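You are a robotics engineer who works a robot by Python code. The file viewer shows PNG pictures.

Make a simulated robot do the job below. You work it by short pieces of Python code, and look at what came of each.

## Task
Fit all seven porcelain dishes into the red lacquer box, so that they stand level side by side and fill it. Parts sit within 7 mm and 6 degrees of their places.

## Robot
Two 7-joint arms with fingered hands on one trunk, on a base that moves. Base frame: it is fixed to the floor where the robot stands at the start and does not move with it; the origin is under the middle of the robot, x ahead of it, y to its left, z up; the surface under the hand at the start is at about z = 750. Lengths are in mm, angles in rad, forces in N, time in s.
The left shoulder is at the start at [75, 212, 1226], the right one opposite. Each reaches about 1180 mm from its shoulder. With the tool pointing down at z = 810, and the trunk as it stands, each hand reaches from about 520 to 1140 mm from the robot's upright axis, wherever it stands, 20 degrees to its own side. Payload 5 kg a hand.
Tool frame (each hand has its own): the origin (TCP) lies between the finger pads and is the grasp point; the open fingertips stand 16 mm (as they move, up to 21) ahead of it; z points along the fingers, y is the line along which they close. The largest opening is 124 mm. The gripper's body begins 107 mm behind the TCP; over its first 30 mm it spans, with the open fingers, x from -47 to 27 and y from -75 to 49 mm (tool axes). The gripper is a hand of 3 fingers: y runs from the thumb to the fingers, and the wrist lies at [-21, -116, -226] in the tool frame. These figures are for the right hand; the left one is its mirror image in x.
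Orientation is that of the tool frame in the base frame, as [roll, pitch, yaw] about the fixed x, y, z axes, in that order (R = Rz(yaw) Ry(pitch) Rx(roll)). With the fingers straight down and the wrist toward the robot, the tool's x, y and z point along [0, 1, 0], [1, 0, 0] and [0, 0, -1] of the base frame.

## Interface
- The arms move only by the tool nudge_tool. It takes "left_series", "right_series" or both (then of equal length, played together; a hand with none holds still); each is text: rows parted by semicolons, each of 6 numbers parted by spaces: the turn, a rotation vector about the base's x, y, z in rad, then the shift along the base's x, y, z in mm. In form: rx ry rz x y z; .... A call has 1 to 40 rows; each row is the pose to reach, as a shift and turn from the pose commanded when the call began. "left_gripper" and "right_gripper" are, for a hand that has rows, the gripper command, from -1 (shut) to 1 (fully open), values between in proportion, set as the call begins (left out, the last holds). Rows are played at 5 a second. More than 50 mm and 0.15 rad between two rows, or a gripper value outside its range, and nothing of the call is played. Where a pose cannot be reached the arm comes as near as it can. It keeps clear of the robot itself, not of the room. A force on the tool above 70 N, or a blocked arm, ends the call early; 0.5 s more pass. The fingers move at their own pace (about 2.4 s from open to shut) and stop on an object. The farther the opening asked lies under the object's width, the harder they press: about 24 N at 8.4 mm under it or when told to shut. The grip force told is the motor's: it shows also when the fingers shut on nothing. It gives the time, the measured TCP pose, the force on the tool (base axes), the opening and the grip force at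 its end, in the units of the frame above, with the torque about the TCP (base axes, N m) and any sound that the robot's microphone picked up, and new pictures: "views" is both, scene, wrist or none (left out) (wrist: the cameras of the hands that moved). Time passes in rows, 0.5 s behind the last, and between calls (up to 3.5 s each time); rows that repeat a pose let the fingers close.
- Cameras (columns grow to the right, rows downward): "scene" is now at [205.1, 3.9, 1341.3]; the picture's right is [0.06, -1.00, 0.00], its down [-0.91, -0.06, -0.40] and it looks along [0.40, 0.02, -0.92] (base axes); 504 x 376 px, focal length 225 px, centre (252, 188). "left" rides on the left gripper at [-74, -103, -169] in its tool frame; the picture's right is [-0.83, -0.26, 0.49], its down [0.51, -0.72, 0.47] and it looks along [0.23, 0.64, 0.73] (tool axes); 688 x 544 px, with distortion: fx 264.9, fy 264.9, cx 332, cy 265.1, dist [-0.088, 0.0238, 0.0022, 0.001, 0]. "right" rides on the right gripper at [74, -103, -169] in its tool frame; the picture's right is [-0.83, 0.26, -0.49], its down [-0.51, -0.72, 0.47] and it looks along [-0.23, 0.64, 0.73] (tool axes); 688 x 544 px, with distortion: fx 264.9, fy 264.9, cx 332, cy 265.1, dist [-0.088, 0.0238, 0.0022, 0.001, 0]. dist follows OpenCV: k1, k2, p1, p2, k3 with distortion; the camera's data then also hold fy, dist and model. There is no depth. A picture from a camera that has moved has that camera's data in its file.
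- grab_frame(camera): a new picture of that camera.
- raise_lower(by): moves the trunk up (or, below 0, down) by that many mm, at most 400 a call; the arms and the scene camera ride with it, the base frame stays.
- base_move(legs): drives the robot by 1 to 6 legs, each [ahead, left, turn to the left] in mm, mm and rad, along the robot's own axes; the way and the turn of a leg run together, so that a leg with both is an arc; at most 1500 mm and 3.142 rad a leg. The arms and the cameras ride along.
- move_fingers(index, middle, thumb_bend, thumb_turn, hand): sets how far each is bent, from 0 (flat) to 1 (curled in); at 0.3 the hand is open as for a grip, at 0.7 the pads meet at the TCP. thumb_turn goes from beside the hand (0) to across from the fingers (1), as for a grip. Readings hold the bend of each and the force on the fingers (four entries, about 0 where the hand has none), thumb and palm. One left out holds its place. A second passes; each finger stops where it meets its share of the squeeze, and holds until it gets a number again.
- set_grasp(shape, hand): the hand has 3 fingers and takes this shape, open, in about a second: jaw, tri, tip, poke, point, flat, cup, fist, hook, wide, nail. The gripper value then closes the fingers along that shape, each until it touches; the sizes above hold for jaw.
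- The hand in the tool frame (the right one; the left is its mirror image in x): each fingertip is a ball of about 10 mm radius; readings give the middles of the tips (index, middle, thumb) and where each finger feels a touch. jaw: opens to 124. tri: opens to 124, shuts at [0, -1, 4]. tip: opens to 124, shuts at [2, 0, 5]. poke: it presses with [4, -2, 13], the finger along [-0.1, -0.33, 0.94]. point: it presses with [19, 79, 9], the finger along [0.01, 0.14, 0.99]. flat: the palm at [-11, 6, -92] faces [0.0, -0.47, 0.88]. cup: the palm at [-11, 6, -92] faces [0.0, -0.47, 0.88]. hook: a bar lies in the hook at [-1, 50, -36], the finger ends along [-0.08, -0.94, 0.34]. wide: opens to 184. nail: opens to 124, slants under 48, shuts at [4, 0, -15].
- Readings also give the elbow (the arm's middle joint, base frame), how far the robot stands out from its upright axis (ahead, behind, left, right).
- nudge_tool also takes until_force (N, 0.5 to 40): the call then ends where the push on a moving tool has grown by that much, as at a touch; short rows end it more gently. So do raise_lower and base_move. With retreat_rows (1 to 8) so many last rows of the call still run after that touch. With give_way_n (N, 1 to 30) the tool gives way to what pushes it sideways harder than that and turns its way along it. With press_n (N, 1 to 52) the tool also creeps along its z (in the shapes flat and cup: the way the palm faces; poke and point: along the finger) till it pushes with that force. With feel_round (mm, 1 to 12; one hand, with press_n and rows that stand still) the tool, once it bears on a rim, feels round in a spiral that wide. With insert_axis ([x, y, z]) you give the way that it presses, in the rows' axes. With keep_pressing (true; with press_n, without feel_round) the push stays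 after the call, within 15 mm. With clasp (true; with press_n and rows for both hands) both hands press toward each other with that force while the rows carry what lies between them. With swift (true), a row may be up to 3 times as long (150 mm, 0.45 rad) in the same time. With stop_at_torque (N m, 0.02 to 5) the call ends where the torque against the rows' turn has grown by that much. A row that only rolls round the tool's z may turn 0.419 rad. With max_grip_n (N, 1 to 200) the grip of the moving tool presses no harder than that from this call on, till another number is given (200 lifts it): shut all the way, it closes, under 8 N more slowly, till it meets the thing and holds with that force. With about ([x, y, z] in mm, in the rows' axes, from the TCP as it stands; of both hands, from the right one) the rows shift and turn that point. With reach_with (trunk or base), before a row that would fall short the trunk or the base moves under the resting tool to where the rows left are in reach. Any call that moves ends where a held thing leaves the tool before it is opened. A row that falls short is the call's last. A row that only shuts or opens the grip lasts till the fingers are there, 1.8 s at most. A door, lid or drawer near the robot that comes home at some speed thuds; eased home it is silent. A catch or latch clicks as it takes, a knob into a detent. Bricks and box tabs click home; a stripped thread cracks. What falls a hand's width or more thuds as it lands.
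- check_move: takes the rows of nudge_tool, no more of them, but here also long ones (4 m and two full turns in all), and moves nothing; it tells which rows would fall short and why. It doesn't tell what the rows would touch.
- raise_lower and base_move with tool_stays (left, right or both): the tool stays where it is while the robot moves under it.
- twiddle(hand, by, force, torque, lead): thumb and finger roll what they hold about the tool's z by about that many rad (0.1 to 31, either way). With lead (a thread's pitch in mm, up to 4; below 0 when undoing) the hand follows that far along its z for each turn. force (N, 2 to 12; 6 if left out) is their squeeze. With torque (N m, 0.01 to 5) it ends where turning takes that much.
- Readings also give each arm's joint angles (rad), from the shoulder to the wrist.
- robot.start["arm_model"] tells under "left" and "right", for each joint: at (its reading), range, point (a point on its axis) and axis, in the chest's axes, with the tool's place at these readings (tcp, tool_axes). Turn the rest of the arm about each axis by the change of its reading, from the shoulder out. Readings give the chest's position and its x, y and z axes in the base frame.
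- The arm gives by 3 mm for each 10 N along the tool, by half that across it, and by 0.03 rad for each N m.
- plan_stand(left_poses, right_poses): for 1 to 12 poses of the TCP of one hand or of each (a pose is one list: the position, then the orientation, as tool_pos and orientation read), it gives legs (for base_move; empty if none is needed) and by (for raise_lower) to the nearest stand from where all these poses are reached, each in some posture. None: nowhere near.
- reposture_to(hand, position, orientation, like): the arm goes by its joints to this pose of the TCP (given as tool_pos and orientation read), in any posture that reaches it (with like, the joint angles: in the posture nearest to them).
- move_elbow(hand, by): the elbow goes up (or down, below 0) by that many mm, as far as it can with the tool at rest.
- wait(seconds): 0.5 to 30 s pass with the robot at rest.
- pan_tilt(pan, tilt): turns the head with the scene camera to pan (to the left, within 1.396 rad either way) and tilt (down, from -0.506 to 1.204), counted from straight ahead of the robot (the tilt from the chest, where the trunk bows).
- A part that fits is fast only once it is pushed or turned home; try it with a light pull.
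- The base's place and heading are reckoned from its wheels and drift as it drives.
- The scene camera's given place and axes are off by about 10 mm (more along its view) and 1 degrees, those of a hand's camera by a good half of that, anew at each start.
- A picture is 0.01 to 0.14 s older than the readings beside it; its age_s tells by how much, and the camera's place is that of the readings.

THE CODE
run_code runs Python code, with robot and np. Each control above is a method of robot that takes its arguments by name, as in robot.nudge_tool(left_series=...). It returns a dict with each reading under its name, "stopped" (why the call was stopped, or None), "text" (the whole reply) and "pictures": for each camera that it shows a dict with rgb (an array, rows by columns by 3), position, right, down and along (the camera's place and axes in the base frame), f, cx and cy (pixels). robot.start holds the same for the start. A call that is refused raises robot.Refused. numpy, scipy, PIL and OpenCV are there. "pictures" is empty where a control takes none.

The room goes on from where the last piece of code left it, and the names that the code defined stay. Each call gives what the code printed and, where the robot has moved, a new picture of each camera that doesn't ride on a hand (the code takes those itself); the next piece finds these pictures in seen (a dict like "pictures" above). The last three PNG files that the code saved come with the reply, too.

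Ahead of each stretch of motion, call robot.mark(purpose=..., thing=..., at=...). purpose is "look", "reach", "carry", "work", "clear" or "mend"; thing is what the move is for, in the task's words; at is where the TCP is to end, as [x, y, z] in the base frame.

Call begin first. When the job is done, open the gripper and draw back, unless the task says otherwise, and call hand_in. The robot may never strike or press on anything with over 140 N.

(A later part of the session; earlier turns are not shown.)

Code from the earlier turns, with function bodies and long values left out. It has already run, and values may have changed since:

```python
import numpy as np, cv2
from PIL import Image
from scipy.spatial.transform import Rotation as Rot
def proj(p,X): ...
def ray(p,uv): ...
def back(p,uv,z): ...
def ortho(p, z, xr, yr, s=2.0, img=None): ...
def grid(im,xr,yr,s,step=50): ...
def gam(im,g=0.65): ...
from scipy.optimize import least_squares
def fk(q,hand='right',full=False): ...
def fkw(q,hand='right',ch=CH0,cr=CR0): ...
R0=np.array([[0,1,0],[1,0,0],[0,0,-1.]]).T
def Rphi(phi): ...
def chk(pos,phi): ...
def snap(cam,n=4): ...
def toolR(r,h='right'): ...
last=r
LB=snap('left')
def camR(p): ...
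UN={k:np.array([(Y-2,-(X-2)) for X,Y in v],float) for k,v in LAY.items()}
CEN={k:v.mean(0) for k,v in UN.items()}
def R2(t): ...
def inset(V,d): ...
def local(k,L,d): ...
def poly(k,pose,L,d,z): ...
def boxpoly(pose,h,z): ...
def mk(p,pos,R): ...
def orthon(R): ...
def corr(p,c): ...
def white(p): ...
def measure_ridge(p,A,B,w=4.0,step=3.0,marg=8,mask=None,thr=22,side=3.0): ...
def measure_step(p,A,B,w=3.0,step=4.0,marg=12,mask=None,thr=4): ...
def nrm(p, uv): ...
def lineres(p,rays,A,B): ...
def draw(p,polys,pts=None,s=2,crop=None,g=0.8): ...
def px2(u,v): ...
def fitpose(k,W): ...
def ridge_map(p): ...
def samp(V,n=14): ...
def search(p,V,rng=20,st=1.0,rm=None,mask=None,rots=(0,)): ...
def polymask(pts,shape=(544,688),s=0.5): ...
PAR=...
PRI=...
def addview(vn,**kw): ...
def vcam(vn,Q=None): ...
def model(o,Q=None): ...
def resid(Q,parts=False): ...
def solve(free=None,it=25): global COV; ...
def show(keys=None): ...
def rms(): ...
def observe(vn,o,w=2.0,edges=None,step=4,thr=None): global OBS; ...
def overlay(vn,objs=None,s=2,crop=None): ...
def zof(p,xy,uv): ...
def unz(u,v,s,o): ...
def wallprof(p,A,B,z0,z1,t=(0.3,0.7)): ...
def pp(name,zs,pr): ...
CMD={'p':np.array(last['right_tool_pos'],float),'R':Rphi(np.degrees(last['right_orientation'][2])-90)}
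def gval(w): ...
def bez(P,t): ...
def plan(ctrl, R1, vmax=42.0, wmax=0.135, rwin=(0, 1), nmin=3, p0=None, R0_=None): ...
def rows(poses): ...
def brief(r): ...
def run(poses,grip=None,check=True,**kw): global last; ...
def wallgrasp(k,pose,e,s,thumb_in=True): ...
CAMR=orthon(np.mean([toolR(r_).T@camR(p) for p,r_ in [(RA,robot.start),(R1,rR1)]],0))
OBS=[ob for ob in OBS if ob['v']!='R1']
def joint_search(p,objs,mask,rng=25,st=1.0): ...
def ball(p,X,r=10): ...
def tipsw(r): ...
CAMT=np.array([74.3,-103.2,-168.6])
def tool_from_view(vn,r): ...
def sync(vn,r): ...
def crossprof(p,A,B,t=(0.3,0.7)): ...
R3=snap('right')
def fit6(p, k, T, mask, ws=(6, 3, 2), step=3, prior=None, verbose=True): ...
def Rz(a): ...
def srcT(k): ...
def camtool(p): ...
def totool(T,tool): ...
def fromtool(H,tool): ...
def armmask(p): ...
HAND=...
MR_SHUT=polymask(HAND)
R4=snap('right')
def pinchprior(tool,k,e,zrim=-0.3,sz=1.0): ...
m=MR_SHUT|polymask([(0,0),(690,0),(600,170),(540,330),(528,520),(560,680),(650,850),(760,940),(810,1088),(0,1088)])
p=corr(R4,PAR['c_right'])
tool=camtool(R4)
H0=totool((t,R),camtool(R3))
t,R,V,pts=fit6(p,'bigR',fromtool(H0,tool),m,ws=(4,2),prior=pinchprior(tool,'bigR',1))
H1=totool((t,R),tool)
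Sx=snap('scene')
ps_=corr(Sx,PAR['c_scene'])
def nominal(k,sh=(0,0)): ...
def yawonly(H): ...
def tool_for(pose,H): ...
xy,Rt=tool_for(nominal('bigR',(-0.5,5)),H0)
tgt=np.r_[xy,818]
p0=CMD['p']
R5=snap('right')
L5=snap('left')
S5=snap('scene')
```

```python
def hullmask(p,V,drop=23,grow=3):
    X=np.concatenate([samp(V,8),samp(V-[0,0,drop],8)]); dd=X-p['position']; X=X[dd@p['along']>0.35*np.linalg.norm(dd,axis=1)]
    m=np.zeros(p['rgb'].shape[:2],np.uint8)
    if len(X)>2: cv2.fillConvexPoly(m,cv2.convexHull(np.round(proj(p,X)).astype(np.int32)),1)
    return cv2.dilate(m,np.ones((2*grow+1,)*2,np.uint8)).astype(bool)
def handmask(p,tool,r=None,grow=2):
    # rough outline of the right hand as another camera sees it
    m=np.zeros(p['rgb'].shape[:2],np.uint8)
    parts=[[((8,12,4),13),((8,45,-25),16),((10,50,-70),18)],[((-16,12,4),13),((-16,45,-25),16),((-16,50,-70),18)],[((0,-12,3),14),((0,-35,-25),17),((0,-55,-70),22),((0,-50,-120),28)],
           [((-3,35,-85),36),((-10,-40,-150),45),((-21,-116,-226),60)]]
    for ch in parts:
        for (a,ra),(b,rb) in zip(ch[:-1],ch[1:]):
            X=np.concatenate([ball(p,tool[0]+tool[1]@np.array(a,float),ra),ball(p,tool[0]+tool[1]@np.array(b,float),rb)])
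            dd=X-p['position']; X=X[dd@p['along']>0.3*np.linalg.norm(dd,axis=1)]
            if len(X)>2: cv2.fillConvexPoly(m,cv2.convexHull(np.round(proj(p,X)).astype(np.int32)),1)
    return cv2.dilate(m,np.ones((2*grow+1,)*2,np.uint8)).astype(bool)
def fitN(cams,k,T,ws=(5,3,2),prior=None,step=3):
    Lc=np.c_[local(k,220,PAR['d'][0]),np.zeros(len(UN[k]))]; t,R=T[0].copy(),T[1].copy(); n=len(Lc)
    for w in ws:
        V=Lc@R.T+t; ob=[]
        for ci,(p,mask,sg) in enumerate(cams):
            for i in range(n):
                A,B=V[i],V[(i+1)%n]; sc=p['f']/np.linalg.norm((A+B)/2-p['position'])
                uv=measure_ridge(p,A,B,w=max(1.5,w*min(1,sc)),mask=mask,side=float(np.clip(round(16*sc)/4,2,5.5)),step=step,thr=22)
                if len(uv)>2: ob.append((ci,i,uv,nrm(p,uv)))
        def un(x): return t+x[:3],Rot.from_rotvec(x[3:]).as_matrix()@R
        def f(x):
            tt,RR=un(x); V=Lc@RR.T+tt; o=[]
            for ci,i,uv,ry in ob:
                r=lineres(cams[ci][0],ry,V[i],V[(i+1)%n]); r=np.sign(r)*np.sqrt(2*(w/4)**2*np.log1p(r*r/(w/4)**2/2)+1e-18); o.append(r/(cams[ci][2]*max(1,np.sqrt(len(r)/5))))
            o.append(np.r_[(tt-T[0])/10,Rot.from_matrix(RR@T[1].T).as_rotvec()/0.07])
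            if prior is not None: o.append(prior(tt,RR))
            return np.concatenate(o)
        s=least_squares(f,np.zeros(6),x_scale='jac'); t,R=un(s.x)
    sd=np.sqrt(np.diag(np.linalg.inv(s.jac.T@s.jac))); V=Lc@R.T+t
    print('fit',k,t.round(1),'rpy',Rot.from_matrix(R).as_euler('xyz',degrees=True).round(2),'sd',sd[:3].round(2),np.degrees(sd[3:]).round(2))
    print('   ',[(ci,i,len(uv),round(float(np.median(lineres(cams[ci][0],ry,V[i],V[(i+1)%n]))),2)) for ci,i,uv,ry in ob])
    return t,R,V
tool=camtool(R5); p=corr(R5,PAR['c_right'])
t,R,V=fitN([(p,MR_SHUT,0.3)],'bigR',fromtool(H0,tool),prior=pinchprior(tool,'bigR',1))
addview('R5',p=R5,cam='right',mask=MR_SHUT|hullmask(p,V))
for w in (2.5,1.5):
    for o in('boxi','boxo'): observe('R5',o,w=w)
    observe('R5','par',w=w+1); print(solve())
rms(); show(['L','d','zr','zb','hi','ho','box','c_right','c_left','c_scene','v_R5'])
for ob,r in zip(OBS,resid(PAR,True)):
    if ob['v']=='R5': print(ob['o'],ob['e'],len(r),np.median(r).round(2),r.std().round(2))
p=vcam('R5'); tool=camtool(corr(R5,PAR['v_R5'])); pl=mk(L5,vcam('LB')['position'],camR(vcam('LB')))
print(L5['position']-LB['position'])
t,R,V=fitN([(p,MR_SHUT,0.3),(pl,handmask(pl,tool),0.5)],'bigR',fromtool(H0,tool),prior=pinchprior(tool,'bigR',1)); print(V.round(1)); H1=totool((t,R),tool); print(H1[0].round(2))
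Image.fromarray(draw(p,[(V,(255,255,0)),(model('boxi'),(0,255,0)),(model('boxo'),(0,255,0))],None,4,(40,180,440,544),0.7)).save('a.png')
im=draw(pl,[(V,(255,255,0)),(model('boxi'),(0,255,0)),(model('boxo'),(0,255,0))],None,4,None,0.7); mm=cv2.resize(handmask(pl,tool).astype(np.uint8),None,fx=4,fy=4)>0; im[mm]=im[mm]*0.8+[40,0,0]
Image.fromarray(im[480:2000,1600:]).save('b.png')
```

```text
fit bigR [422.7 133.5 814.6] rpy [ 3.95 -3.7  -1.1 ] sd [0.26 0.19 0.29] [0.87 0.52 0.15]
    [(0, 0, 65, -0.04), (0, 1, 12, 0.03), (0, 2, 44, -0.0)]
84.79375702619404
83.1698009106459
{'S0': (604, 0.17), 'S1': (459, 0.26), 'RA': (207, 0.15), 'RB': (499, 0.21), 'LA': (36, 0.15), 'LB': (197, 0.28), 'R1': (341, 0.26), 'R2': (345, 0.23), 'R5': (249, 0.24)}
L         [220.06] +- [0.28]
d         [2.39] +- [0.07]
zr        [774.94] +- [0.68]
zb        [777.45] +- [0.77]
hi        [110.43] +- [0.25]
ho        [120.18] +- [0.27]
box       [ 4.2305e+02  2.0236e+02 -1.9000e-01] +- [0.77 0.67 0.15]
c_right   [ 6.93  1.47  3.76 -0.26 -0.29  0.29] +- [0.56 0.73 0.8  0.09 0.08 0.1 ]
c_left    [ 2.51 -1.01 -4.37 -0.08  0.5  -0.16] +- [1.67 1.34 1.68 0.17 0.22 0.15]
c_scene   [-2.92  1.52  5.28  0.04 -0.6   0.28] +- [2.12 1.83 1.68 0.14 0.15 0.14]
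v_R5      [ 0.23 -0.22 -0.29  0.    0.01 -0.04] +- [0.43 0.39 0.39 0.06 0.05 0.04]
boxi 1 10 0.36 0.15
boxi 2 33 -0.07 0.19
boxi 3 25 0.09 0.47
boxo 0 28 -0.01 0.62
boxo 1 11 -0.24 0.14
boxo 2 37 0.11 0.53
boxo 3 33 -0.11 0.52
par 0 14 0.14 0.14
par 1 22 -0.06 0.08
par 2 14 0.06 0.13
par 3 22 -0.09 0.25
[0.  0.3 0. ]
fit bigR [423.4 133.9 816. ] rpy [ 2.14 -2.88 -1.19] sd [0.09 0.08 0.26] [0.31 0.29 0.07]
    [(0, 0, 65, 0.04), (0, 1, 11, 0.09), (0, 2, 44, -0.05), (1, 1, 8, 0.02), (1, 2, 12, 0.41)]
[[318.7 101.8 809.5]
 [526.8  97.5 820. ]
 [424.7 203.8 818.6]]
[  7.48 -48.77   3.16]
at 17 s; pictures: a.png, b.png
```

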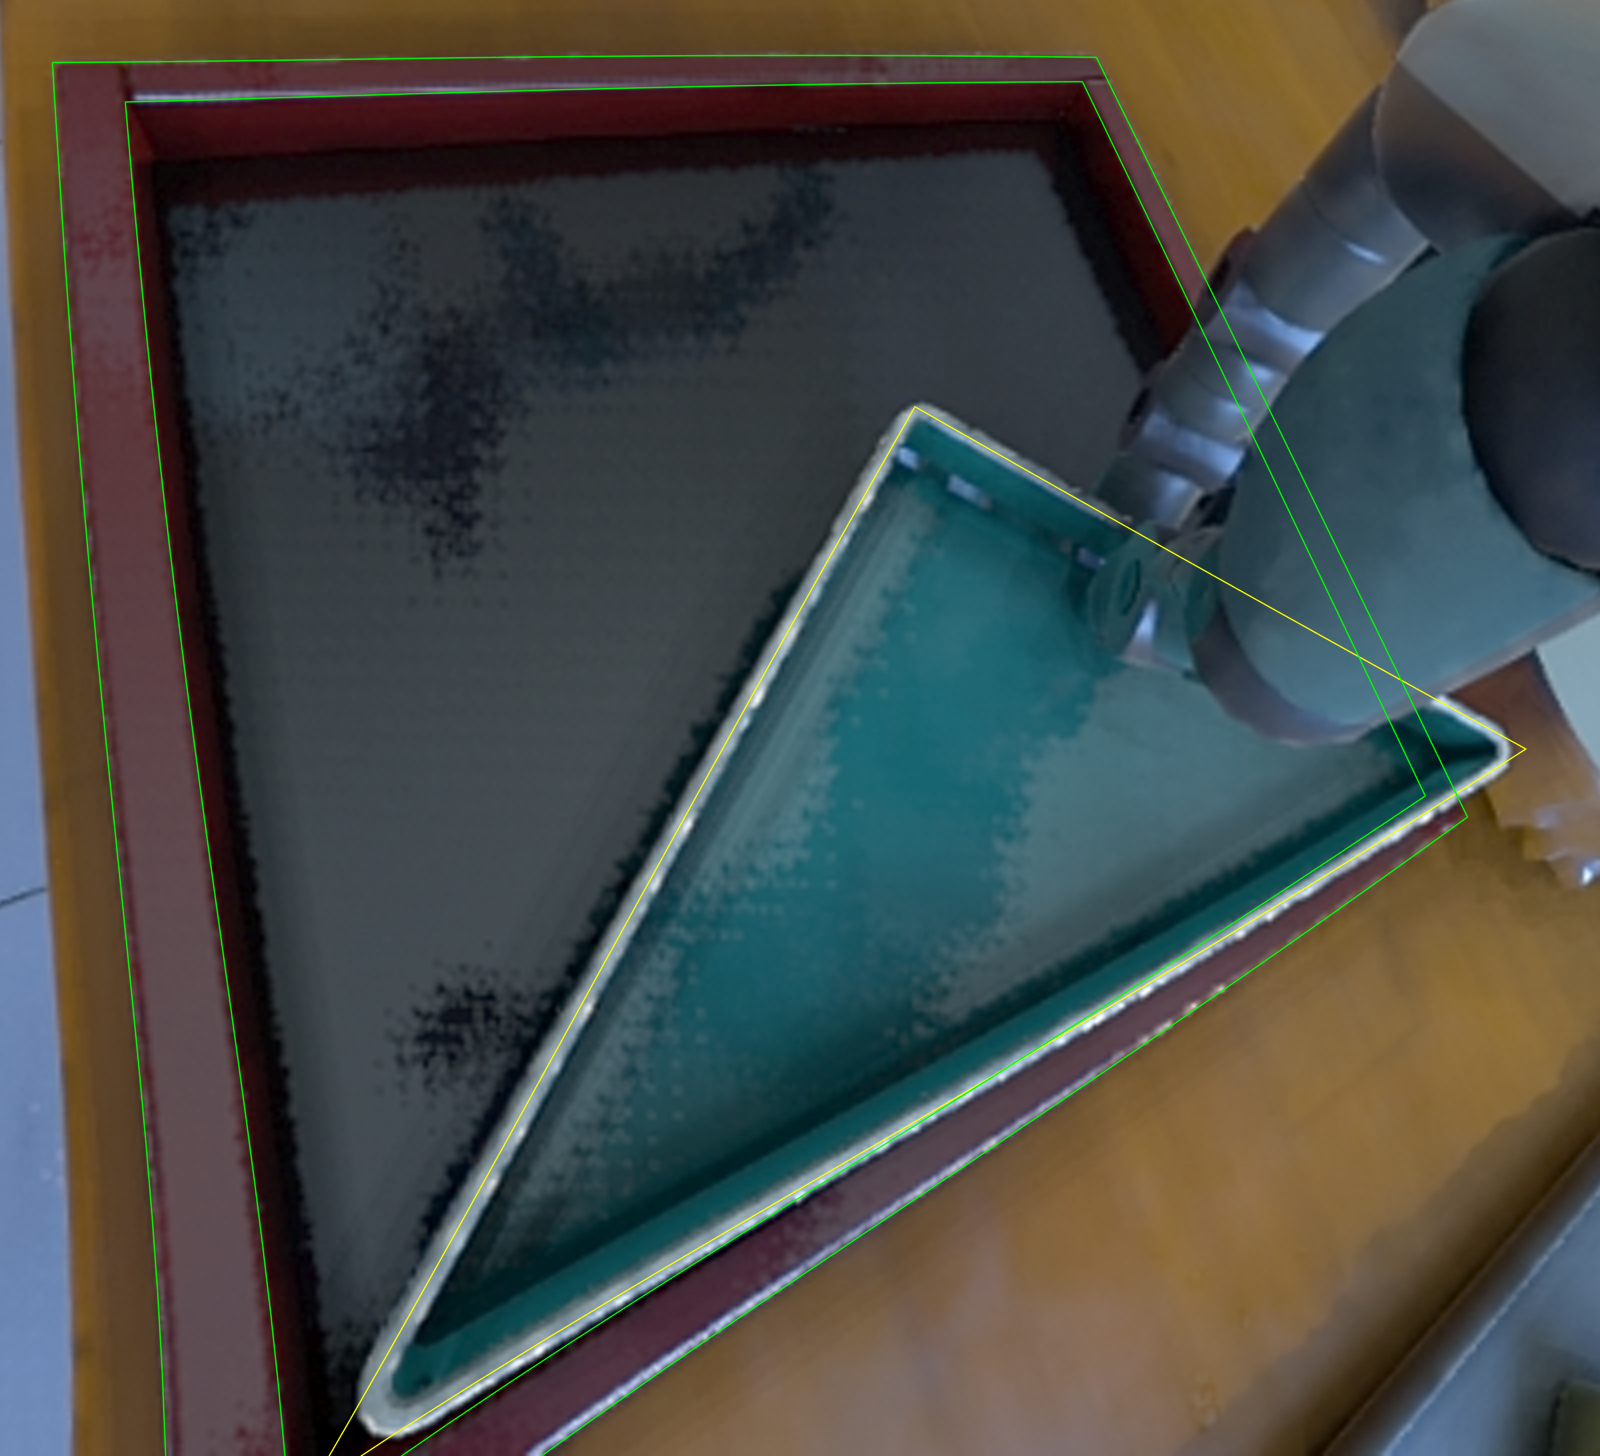

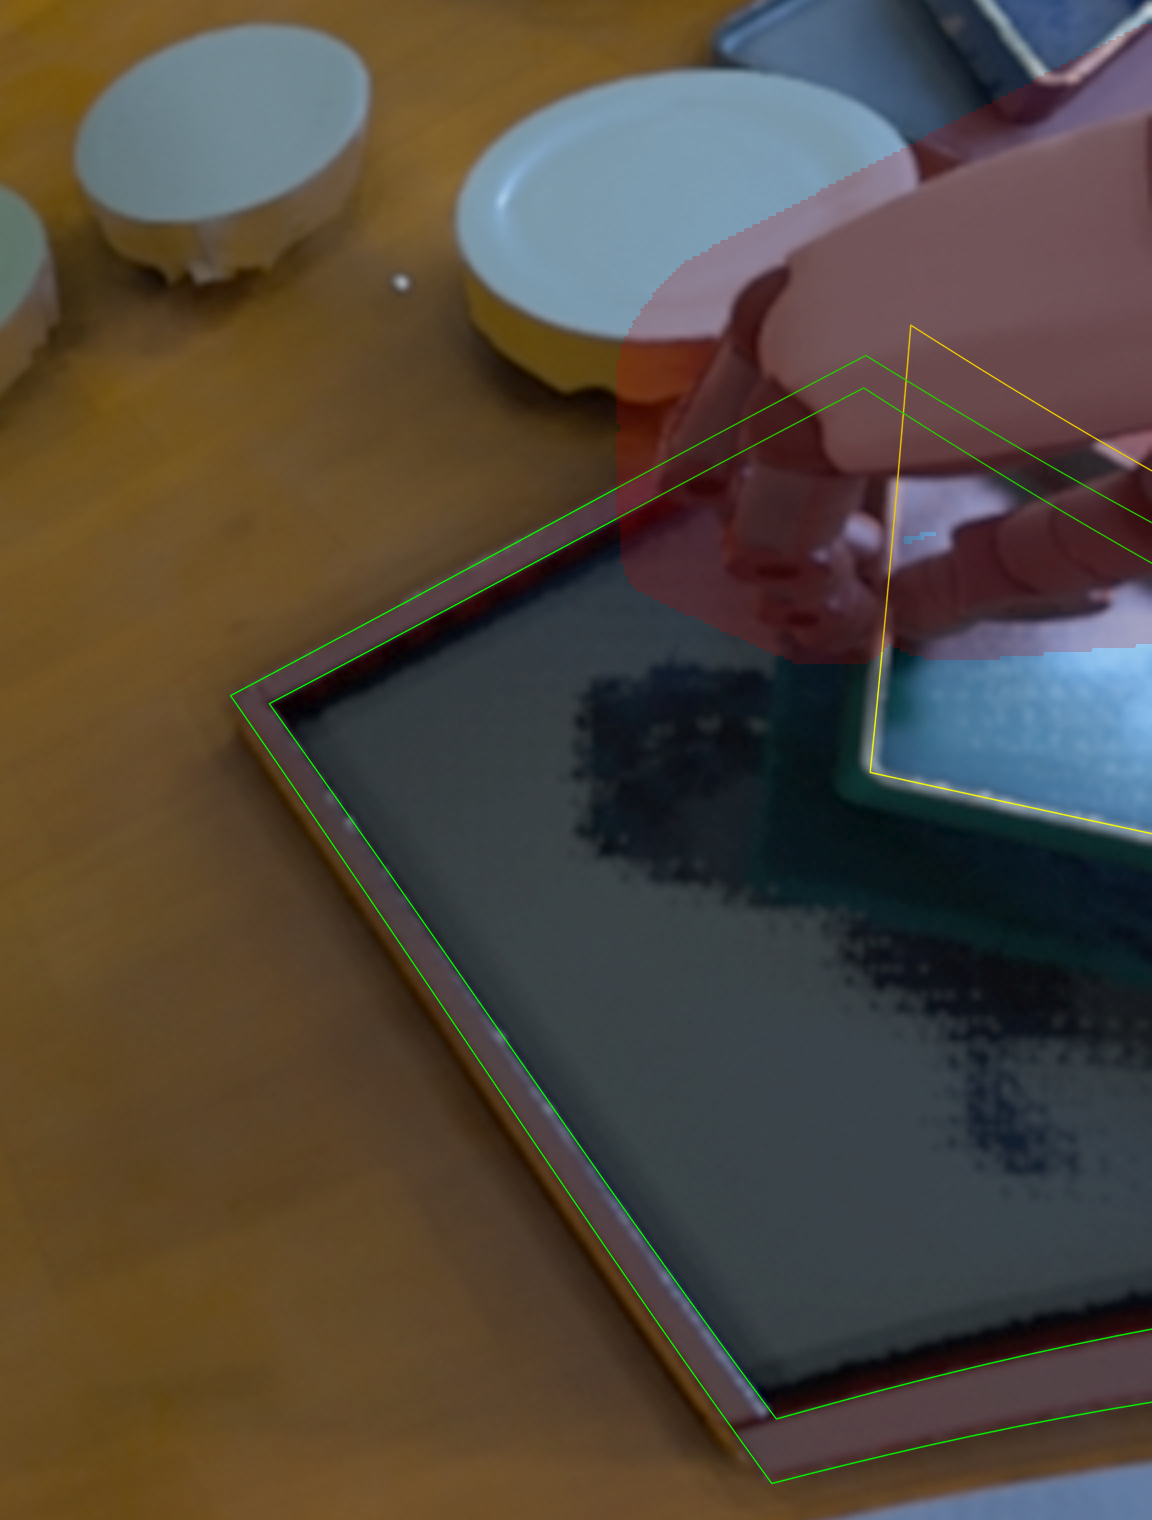

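```python
V_=model('boxi'); pp('box left wall',*wallprof(vcam('R5'),V_[2],V_[3],772,748,(0.2,0.8)))
print(zof(vcam('R5'),V_[3,:2],unz(155,162,4,(40,180))),zof(vcam('R5'),V_[2,:2],unz(1062,121,4,(40,180))))
def base_sh(a45,a315): return (np.array([1,-1])*a45+np.array([-1,-1])*a315)/np.sqrt(2)
SH={'bigR':(-1.0,0),'bigN':(0,-0.5),'med':(0,0),'smA':(0,-2.0),'sq':base_sh(2.3,0.35),'smB':base_sh(3.2,1.2)}
def tool_at(pose,z,H):
    R=Rz(pose[2])@H[1].T; return np.r_[pose[:2],z]-R@H[0],R
def lower_rows(k,H,off,zs,fs,pose=None,nblend=3):
    pose=nominal(k,SH[k]) if pose is None else pose; out=[]
    for i,(z,f) in enumerate(zip(zs,fs)):
        q=pose+np.r_[np.array(off)*f,0]; pos,R=tool_at(q,z,H); b=min(1,(i+1)/nblend); b=b*b*(3-2*b)
        rv=Rot.from_matrix(R@CMD['R'].T).as_rotvec()
        out.append((np.r_[CMD['p'][:2]+(pos[:2]-CMD['p'][:2])*b,pos[2]],Rot.from_rotvec(rv*b).as_matrix()@CMD['R']))
    return out
tool=camtool(corr(R5,PAR['v_R5'])); CMD['p'],CMD['R']=tool
ps=lower_rows('bigR',H1,(0.5,4),[816,813,808,803,798,793,789,785,782,780,778,776],[1,1,1,1,1,0.8,0.35,0,0,0,0,0])
for a,b in ps: print(a.round(1),np.degrees(Rot.from_matrix(b@R0.T).as_rotvec()).round(1))
robot.mark(purpose='carry',thing='near big triangular dish',at=[float(v) for v in ps[-3][0]])
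r=run(ps,until_force=2.5)
R6=snap('right'); L6=snap('left'); rR6=last
Image.fromarray(draw(R6,[],None,2,None,0.7)).save('a.png')
Image.fromarray(draw(L6,[],None,4,(400,120,688,500),0.7)).save('b.png')
```

```text
box left wall 772:34,4,6 770:32,4,5 768:29,3,5 766:27,3,4 764:25,3,4 762:22,3,4 760:15,2,3 758:7,1,2 756:6,1,2 754:6,2,3 752:7,2,3 750:8,2,3
(np.float64(757.8), np.float64(1.53)) (np.float64(759.5), np.float64(1.3))
[462.8 163.1 816.5] [-0.1  0.5 45.3]
[462.  163.  813.5] [-0.5  2.2 45.7]
[461.7 163.  808.5] [-0.8  3.1 46. ]
[461.7 163.  803.5] [-0.8  3.1 46. ]
[461.7 163.  798.5] [-0.8  3.1 46. ]
[461.6 162.2 793.5] [-0.8  3.1 46. ]
[461.3 160.4 789.5] [-0.8  3.1 46. ]
[461.2 159.  785.5] [-0.8  3.1 46. ]
[461.2 159.  782.5] [-0.8  3.1 46. ]
[461.2 159.  780.5] [-0.8  3.1 46. ]
[461.2 159.  778.5] [-0.8  3.1 46. ]
[461.2 159.  776.5] [-0.8  3.1 46. ]
t 20.0 stop stopped in row 12 (right hand): the force on the tool changed by as much as was asked; the commanded pose now lies on the row's line, as far along as the tool got pos [460.6, 159.7, 778.7] cmd [460.6 159.7 778.7] rot err [0. 0. 0.] F [0.1, 0.6, -0.3] M [-0.01, -0.01, -0.02]
  w 0.0 gf 24.0 ff [14.5, 7.6, 0.0, 0.0, 21.8, 0.1] tips [[8.0, 8.2, 4.4], [-15.3, 7.9, 3.7], [0.2, -8.7, 2.8]] elbow [49.4, -126.1, 842.5] q [0.962, 0.38, -0.443, 1.794, 0.735, -1.461, -0.222]
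   ['right_touch: [[8.2, 0.9, 5.3], [-15.1, 1.5, 5.1], [0.6, -2.3, 3.2]]', "right joints allow a turn about the tool's z of: [2.269, -3.142]", "stopped in row 12 (right hand): the force on the tool changed by as much as was asked; the commanded pose now lies on the row's line, as far along as the tool got"]
at 20 s; pictures: scene, a.png, b.png
```

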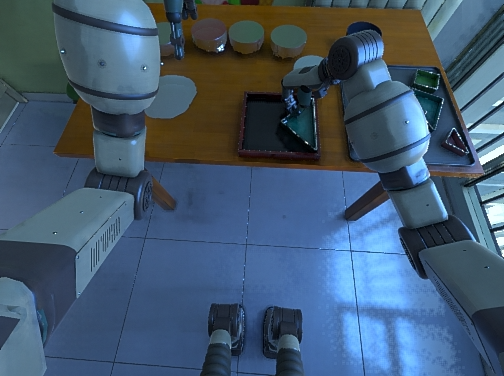

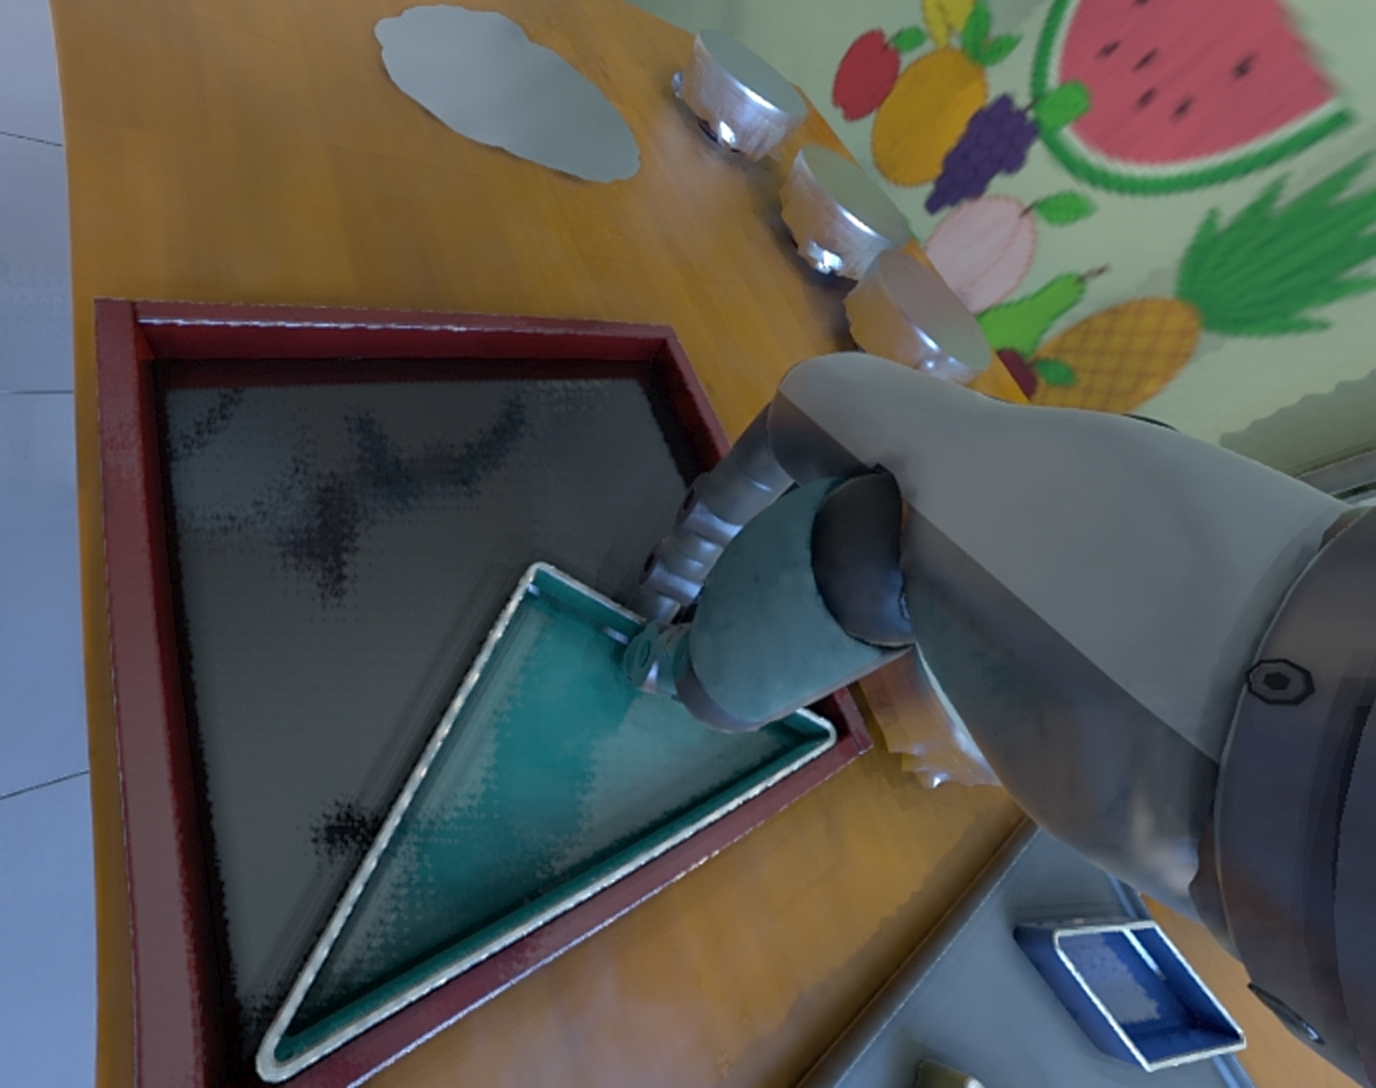

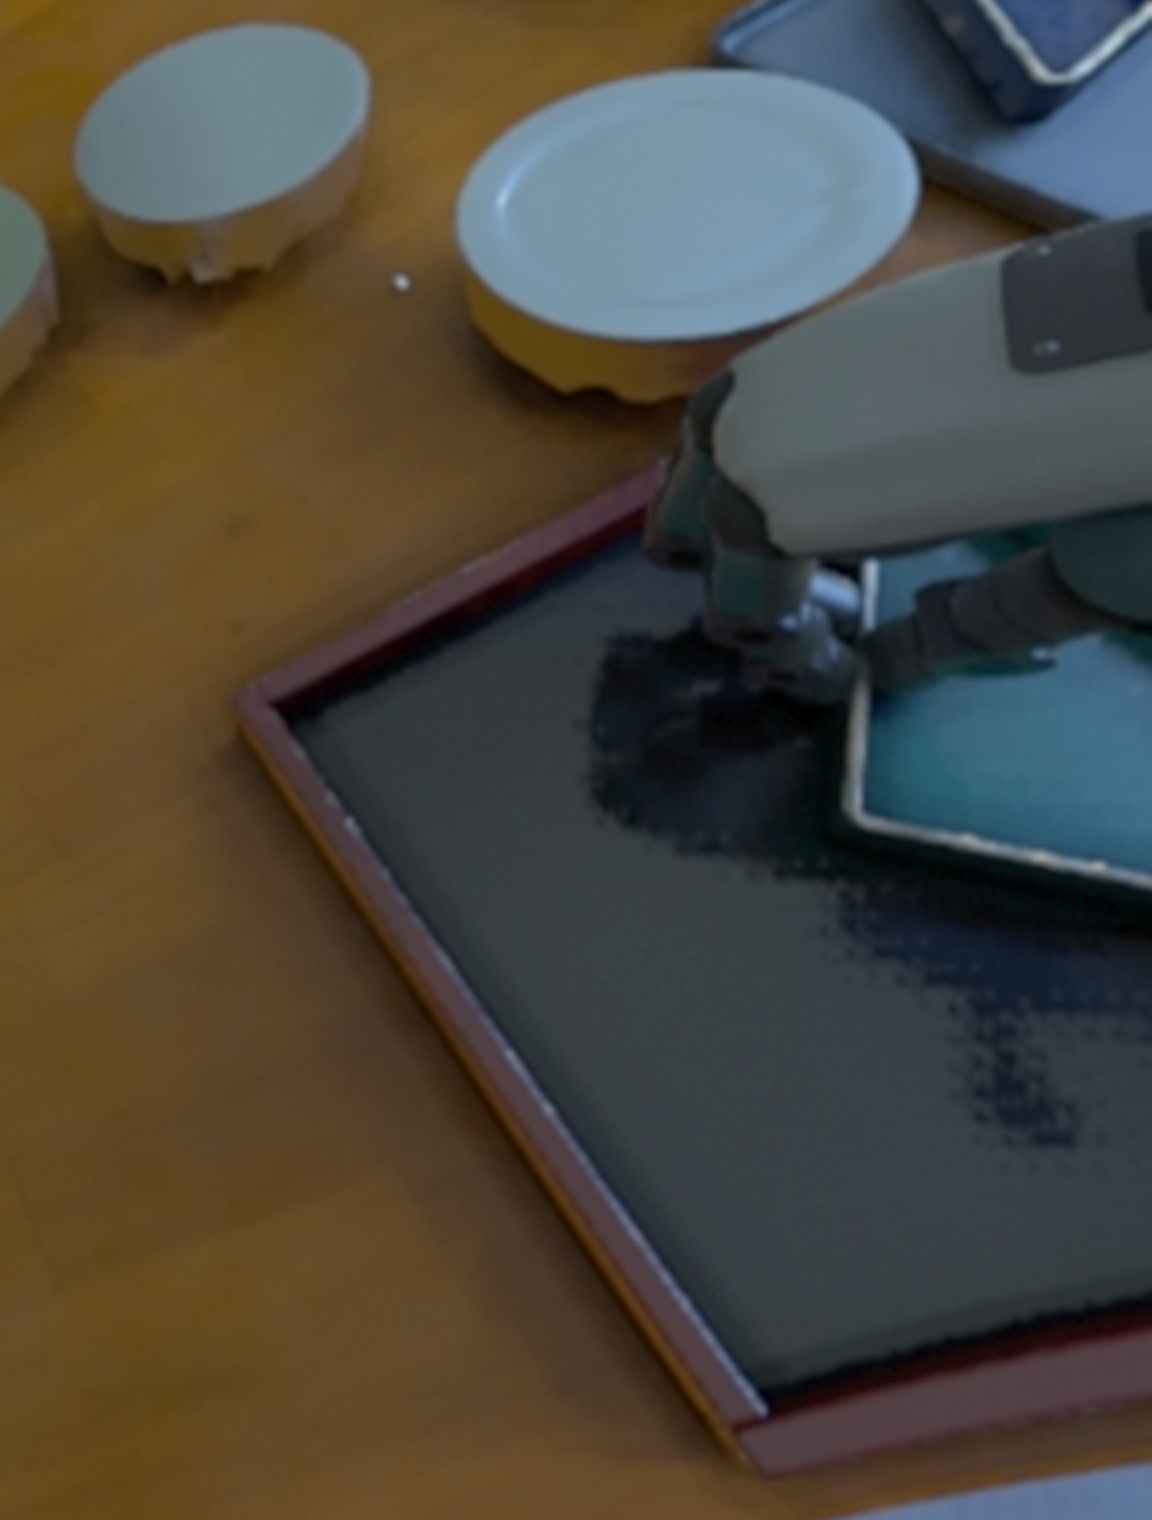

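```python
PAR['zp'][:]=778; PRI['zp']=(np.array([778.]),np.array([3.]))
NV=[6]
def locate(pic,cam,mask,objs,box=True,w0=2.5,name=None):
    # add a picture as a view, fit only its own small pose error
    NV[0]+=1; vn=name or f'{cam[0].upper()}{NV[0]}'; addview(vn,p=pic,cam=cam,mask=mask)
    global OBS
    for w in (w0,1.5):
        if box:
            for o in('boxi','boxo'): observe(vn,o,w=w)
        for o in objs: observe(vn,o,w=w+0.5,step=3)
        keep=OBS; OBS=[ob for ob in OBS if ob['v']==vn]; solve(['v_'+vn]); OBS=keep
    print(vn,'v',PAR['v_'+vn][:3].round(2),np.degrees(PAR['v_'+vn][3:]).round(2),[(ob['o'],ob['e'],len(r),round(float(np.median(r)),2)) for ob,r in zip(OBS,resid(PAR,True)) if ob['v']==vn])
    return vn
def leftcam(pic): c=vcam('LB'); return mk(pic,c['position'],camR(c))
def rel(k,t,R):
    n=nominal(k); a=np.arctan2(R[1,0]-R[0,1],R[0,0]+R[1,1]); d=R2(-n[2])@(t[:2]-n[:2])
    print(k,'off its nominal place by',d.round(2),'turn',np.degrees(a-n[2]).round(2),'wanted',np.round(SH.get(k,(0,0)),1),'z',t[2].round(1)); return d,a-n[2]
tool=camtool(R6); p=corr(R6,PAR['c_right']); T=fromtool(H1,tool); V=np.c_[local('bigR',220,2.4),np.zeros(3)]@T[1].T+T[0]
vn=locate(R6,'right',MR_SHUT|hullmask(p,V,drop=0,grow=4),['par'])
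p=vcam(vn); tool=camtool(corr(R6,PAR['v_'+vn])); pl=leftcam(L6)
t,R,V=fitN([(p,MR_SHUT,0.3),(pl,handmask(pl,tool),0.5)],'bigR',fromtool(H1,tool),prior=pinchprior(tool,'bigR',1)); print(V.round(1)); rel('bigR',t,R)
print(model('boxi').round(1))
Image.fromarray(draw(p,[(V,(255,255,0)),(model('boxi'),(0,255,0))],None,5,(90,320,450,544),0.6)).save('a.png')
```

```text
R7 v [ 0.25  0.73 -0.38] [-0.03 -0.08  0.02] [('boxi', 1, 9, 0.37), ('boxi', 2, 33, -0.17), ('boxi', 3, 29, 0.41), ('boxo', 0, 29, -0.51), ('boxo', 1, 12, -0.2), ('boxo', 2, 37, 0.18), ('boxo', 3, 29, -0.96), ('par', 0, 19, 0.13), ('par', 1, 30, 0.04), ('par', 2, 13, 0.15), ('par', 3, 26, 0.07)]
fit bigR [421.2 128.7 780.8] rpy [-0.16  0.07 -0.06] sd [0.1  0.09 0.25] [0.33 0.28 0.07]
    [(0, 0, 64, -0.02), (0, 1, 12, 0.04), (0, 2, 44, 0.0), (1, 1, 8, 0.06), (1, 2, 14, 0.07)]
[[317.   94.6 781. ]
 [525.4  94.4 780.7]
 [421.3 198.7 780.6]]
bigR off its nominal place by [-1.56 -0.29] turn 0.13 wanted [-1.  0.] z 780.8
[[312.3  92.3 777.5]
 [533.1  91.6 777.5]
 [533.8 312.4 777.5]
 [313.  313.2 777.5]]
at 20 s; pictures: a.png
```

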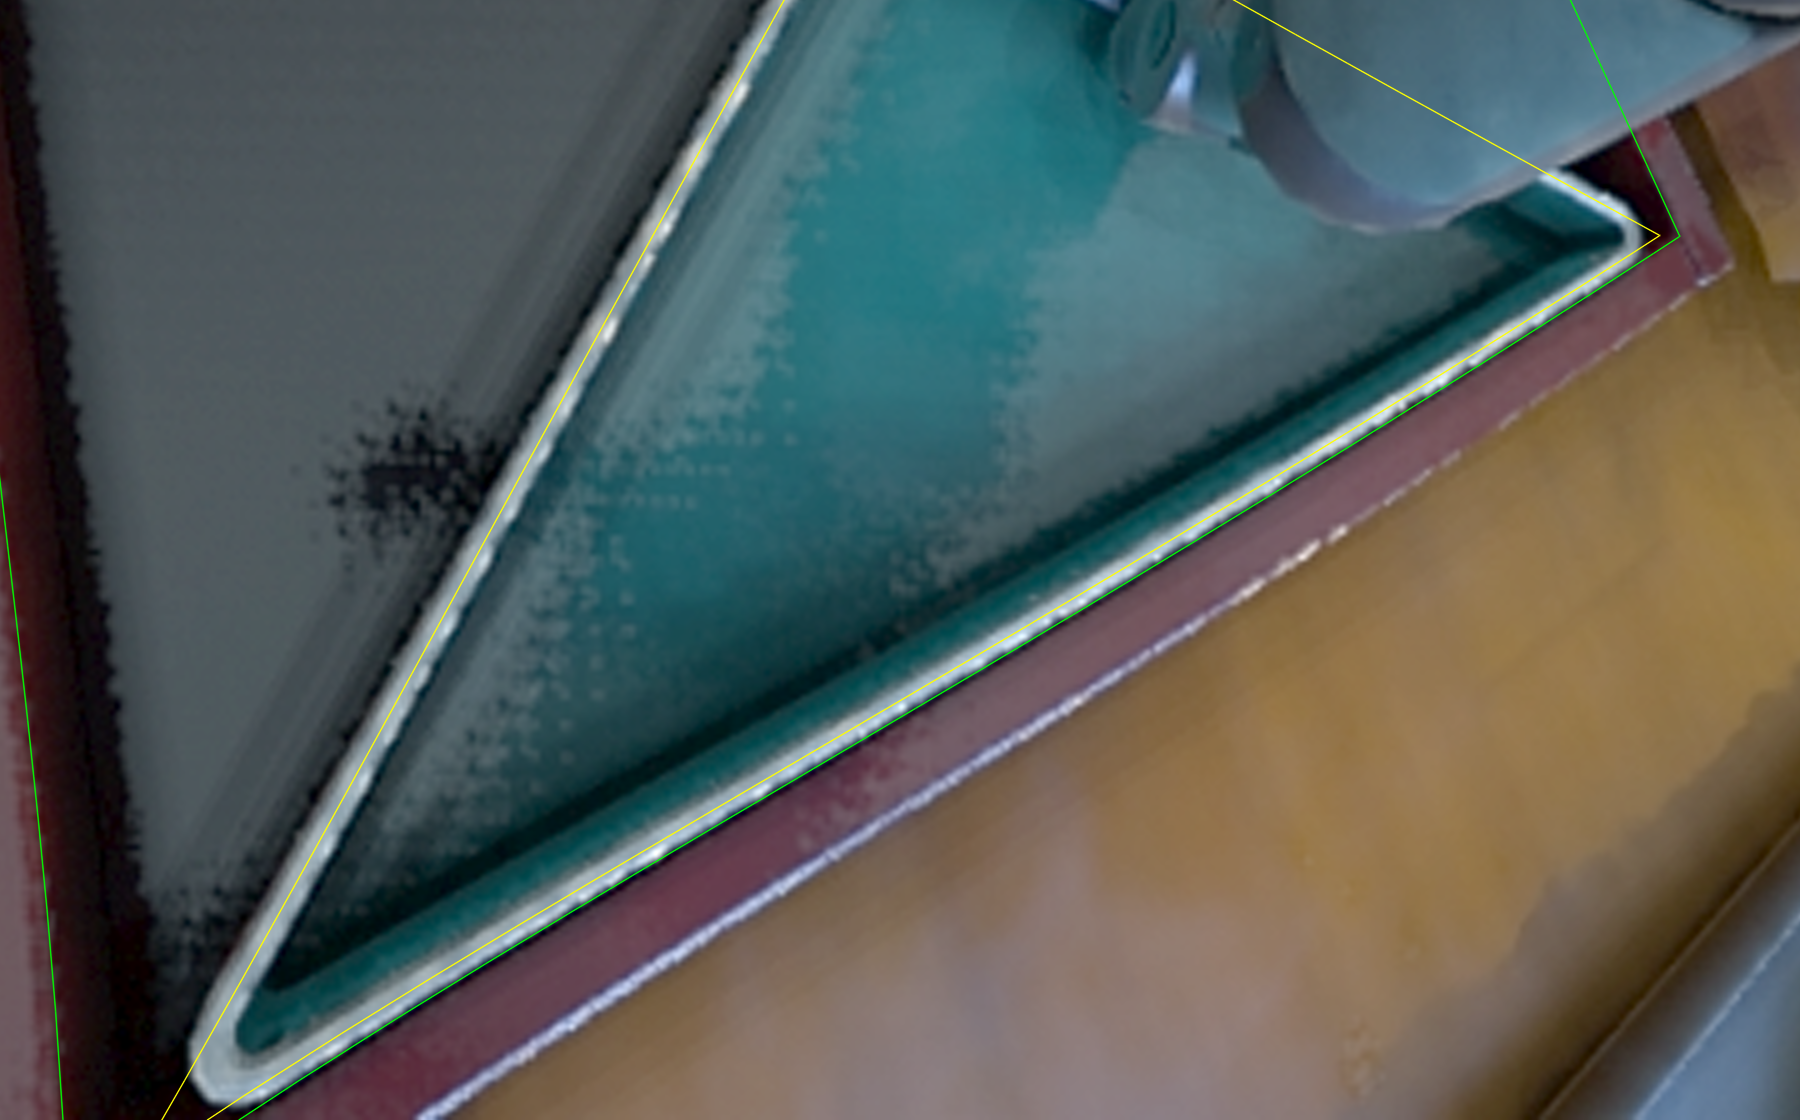

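```python
PAR['p_bigR']=np.r_[t[:2],np.arctan2(R[1,0]-R[0,1],R[0,0]+R[1,1])]; PAR['zp'][:]=780.5; PRI['zp']=(np.array([780.3]),np.array([2.]))
def planeview(p,tool,x,s=8,yr=(-90,80),zr=(-110,25)):
    ys=np.arange(yr[0],yr[1],1/s); zs=np.arange(zr[0],zr[1],1/s); Y,Z=np.meshgrid(ys,zs)
    W=np.stack([np.full_like(Y,x),Y,Z],-1)@tool[1].T+tool[0]; uv=proj(p,W).astype(np.float32)
    im=gam(cv2.remap(p['rgb'],uv[...,0],uv[...,1],cv2.INTER_CUBIC),0.5)
    for y in range(yr[0],yr[1],10):
        for z in range(zr[0],zr[1],10): cv2.drawMarker(im,(int((y-yr[0])*s),int((z-zr[0])*s)),(255,255,0) if y and z else (255,0,0),cv2.MARKER_CROSS,5,1)
    return im
tool5=camtool(corr(R5,PAR['v_R5']))
Image.fromarray(planeview(leftcam(L5),tool5,20)).save('a.png')
Image.fromarray(planeview(vcam('R5'),tool5,12,yr=(-70,70),zr=(-80,25))).save('b.png')
ps5=corr(S5,PAR['c_scene']); Image.fromarray(draw(ps5,[],None,14,(270,40,350,130),0.55)).save('c.png')
print(model('bigN').round(1),model('sq').round(1))
V=model('bigN'); A,B_=V[2,:2],V[0,:2]; tt=(B_-A)/np.linalg.norm(B_-A); nn=np.array([tt[1],-tt[0]])
print('square corners along/out of wall',[(round((q[:2]-PAR['s_bigN'][:2])@tt,1),round((q[:2]-A)@nn,1)) for q in model('sq')])
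```

```text
[[ 607.  -195.9  774.9]
 [ 410.7 -266.3  774.9]
 [ 544.  -329.2  774.9]] [[ 585.4 -320.3  774.9]
 [ 653.9 -345.6  774.9]
 [ 679.2 -277.   774.9]
 [ 610.7 -251.8  774.9]]
square corners along/out of wall [(np.float64(-23.8), np.float64(33.6)), (np.float64(-17.4), np.float64(106.3)), (np.float64(55.4), np.float64(99.9)), (np.float64(49.0), np.float64(27.2))]
at 20 s; pictures: a.png, b.png, c.png
```

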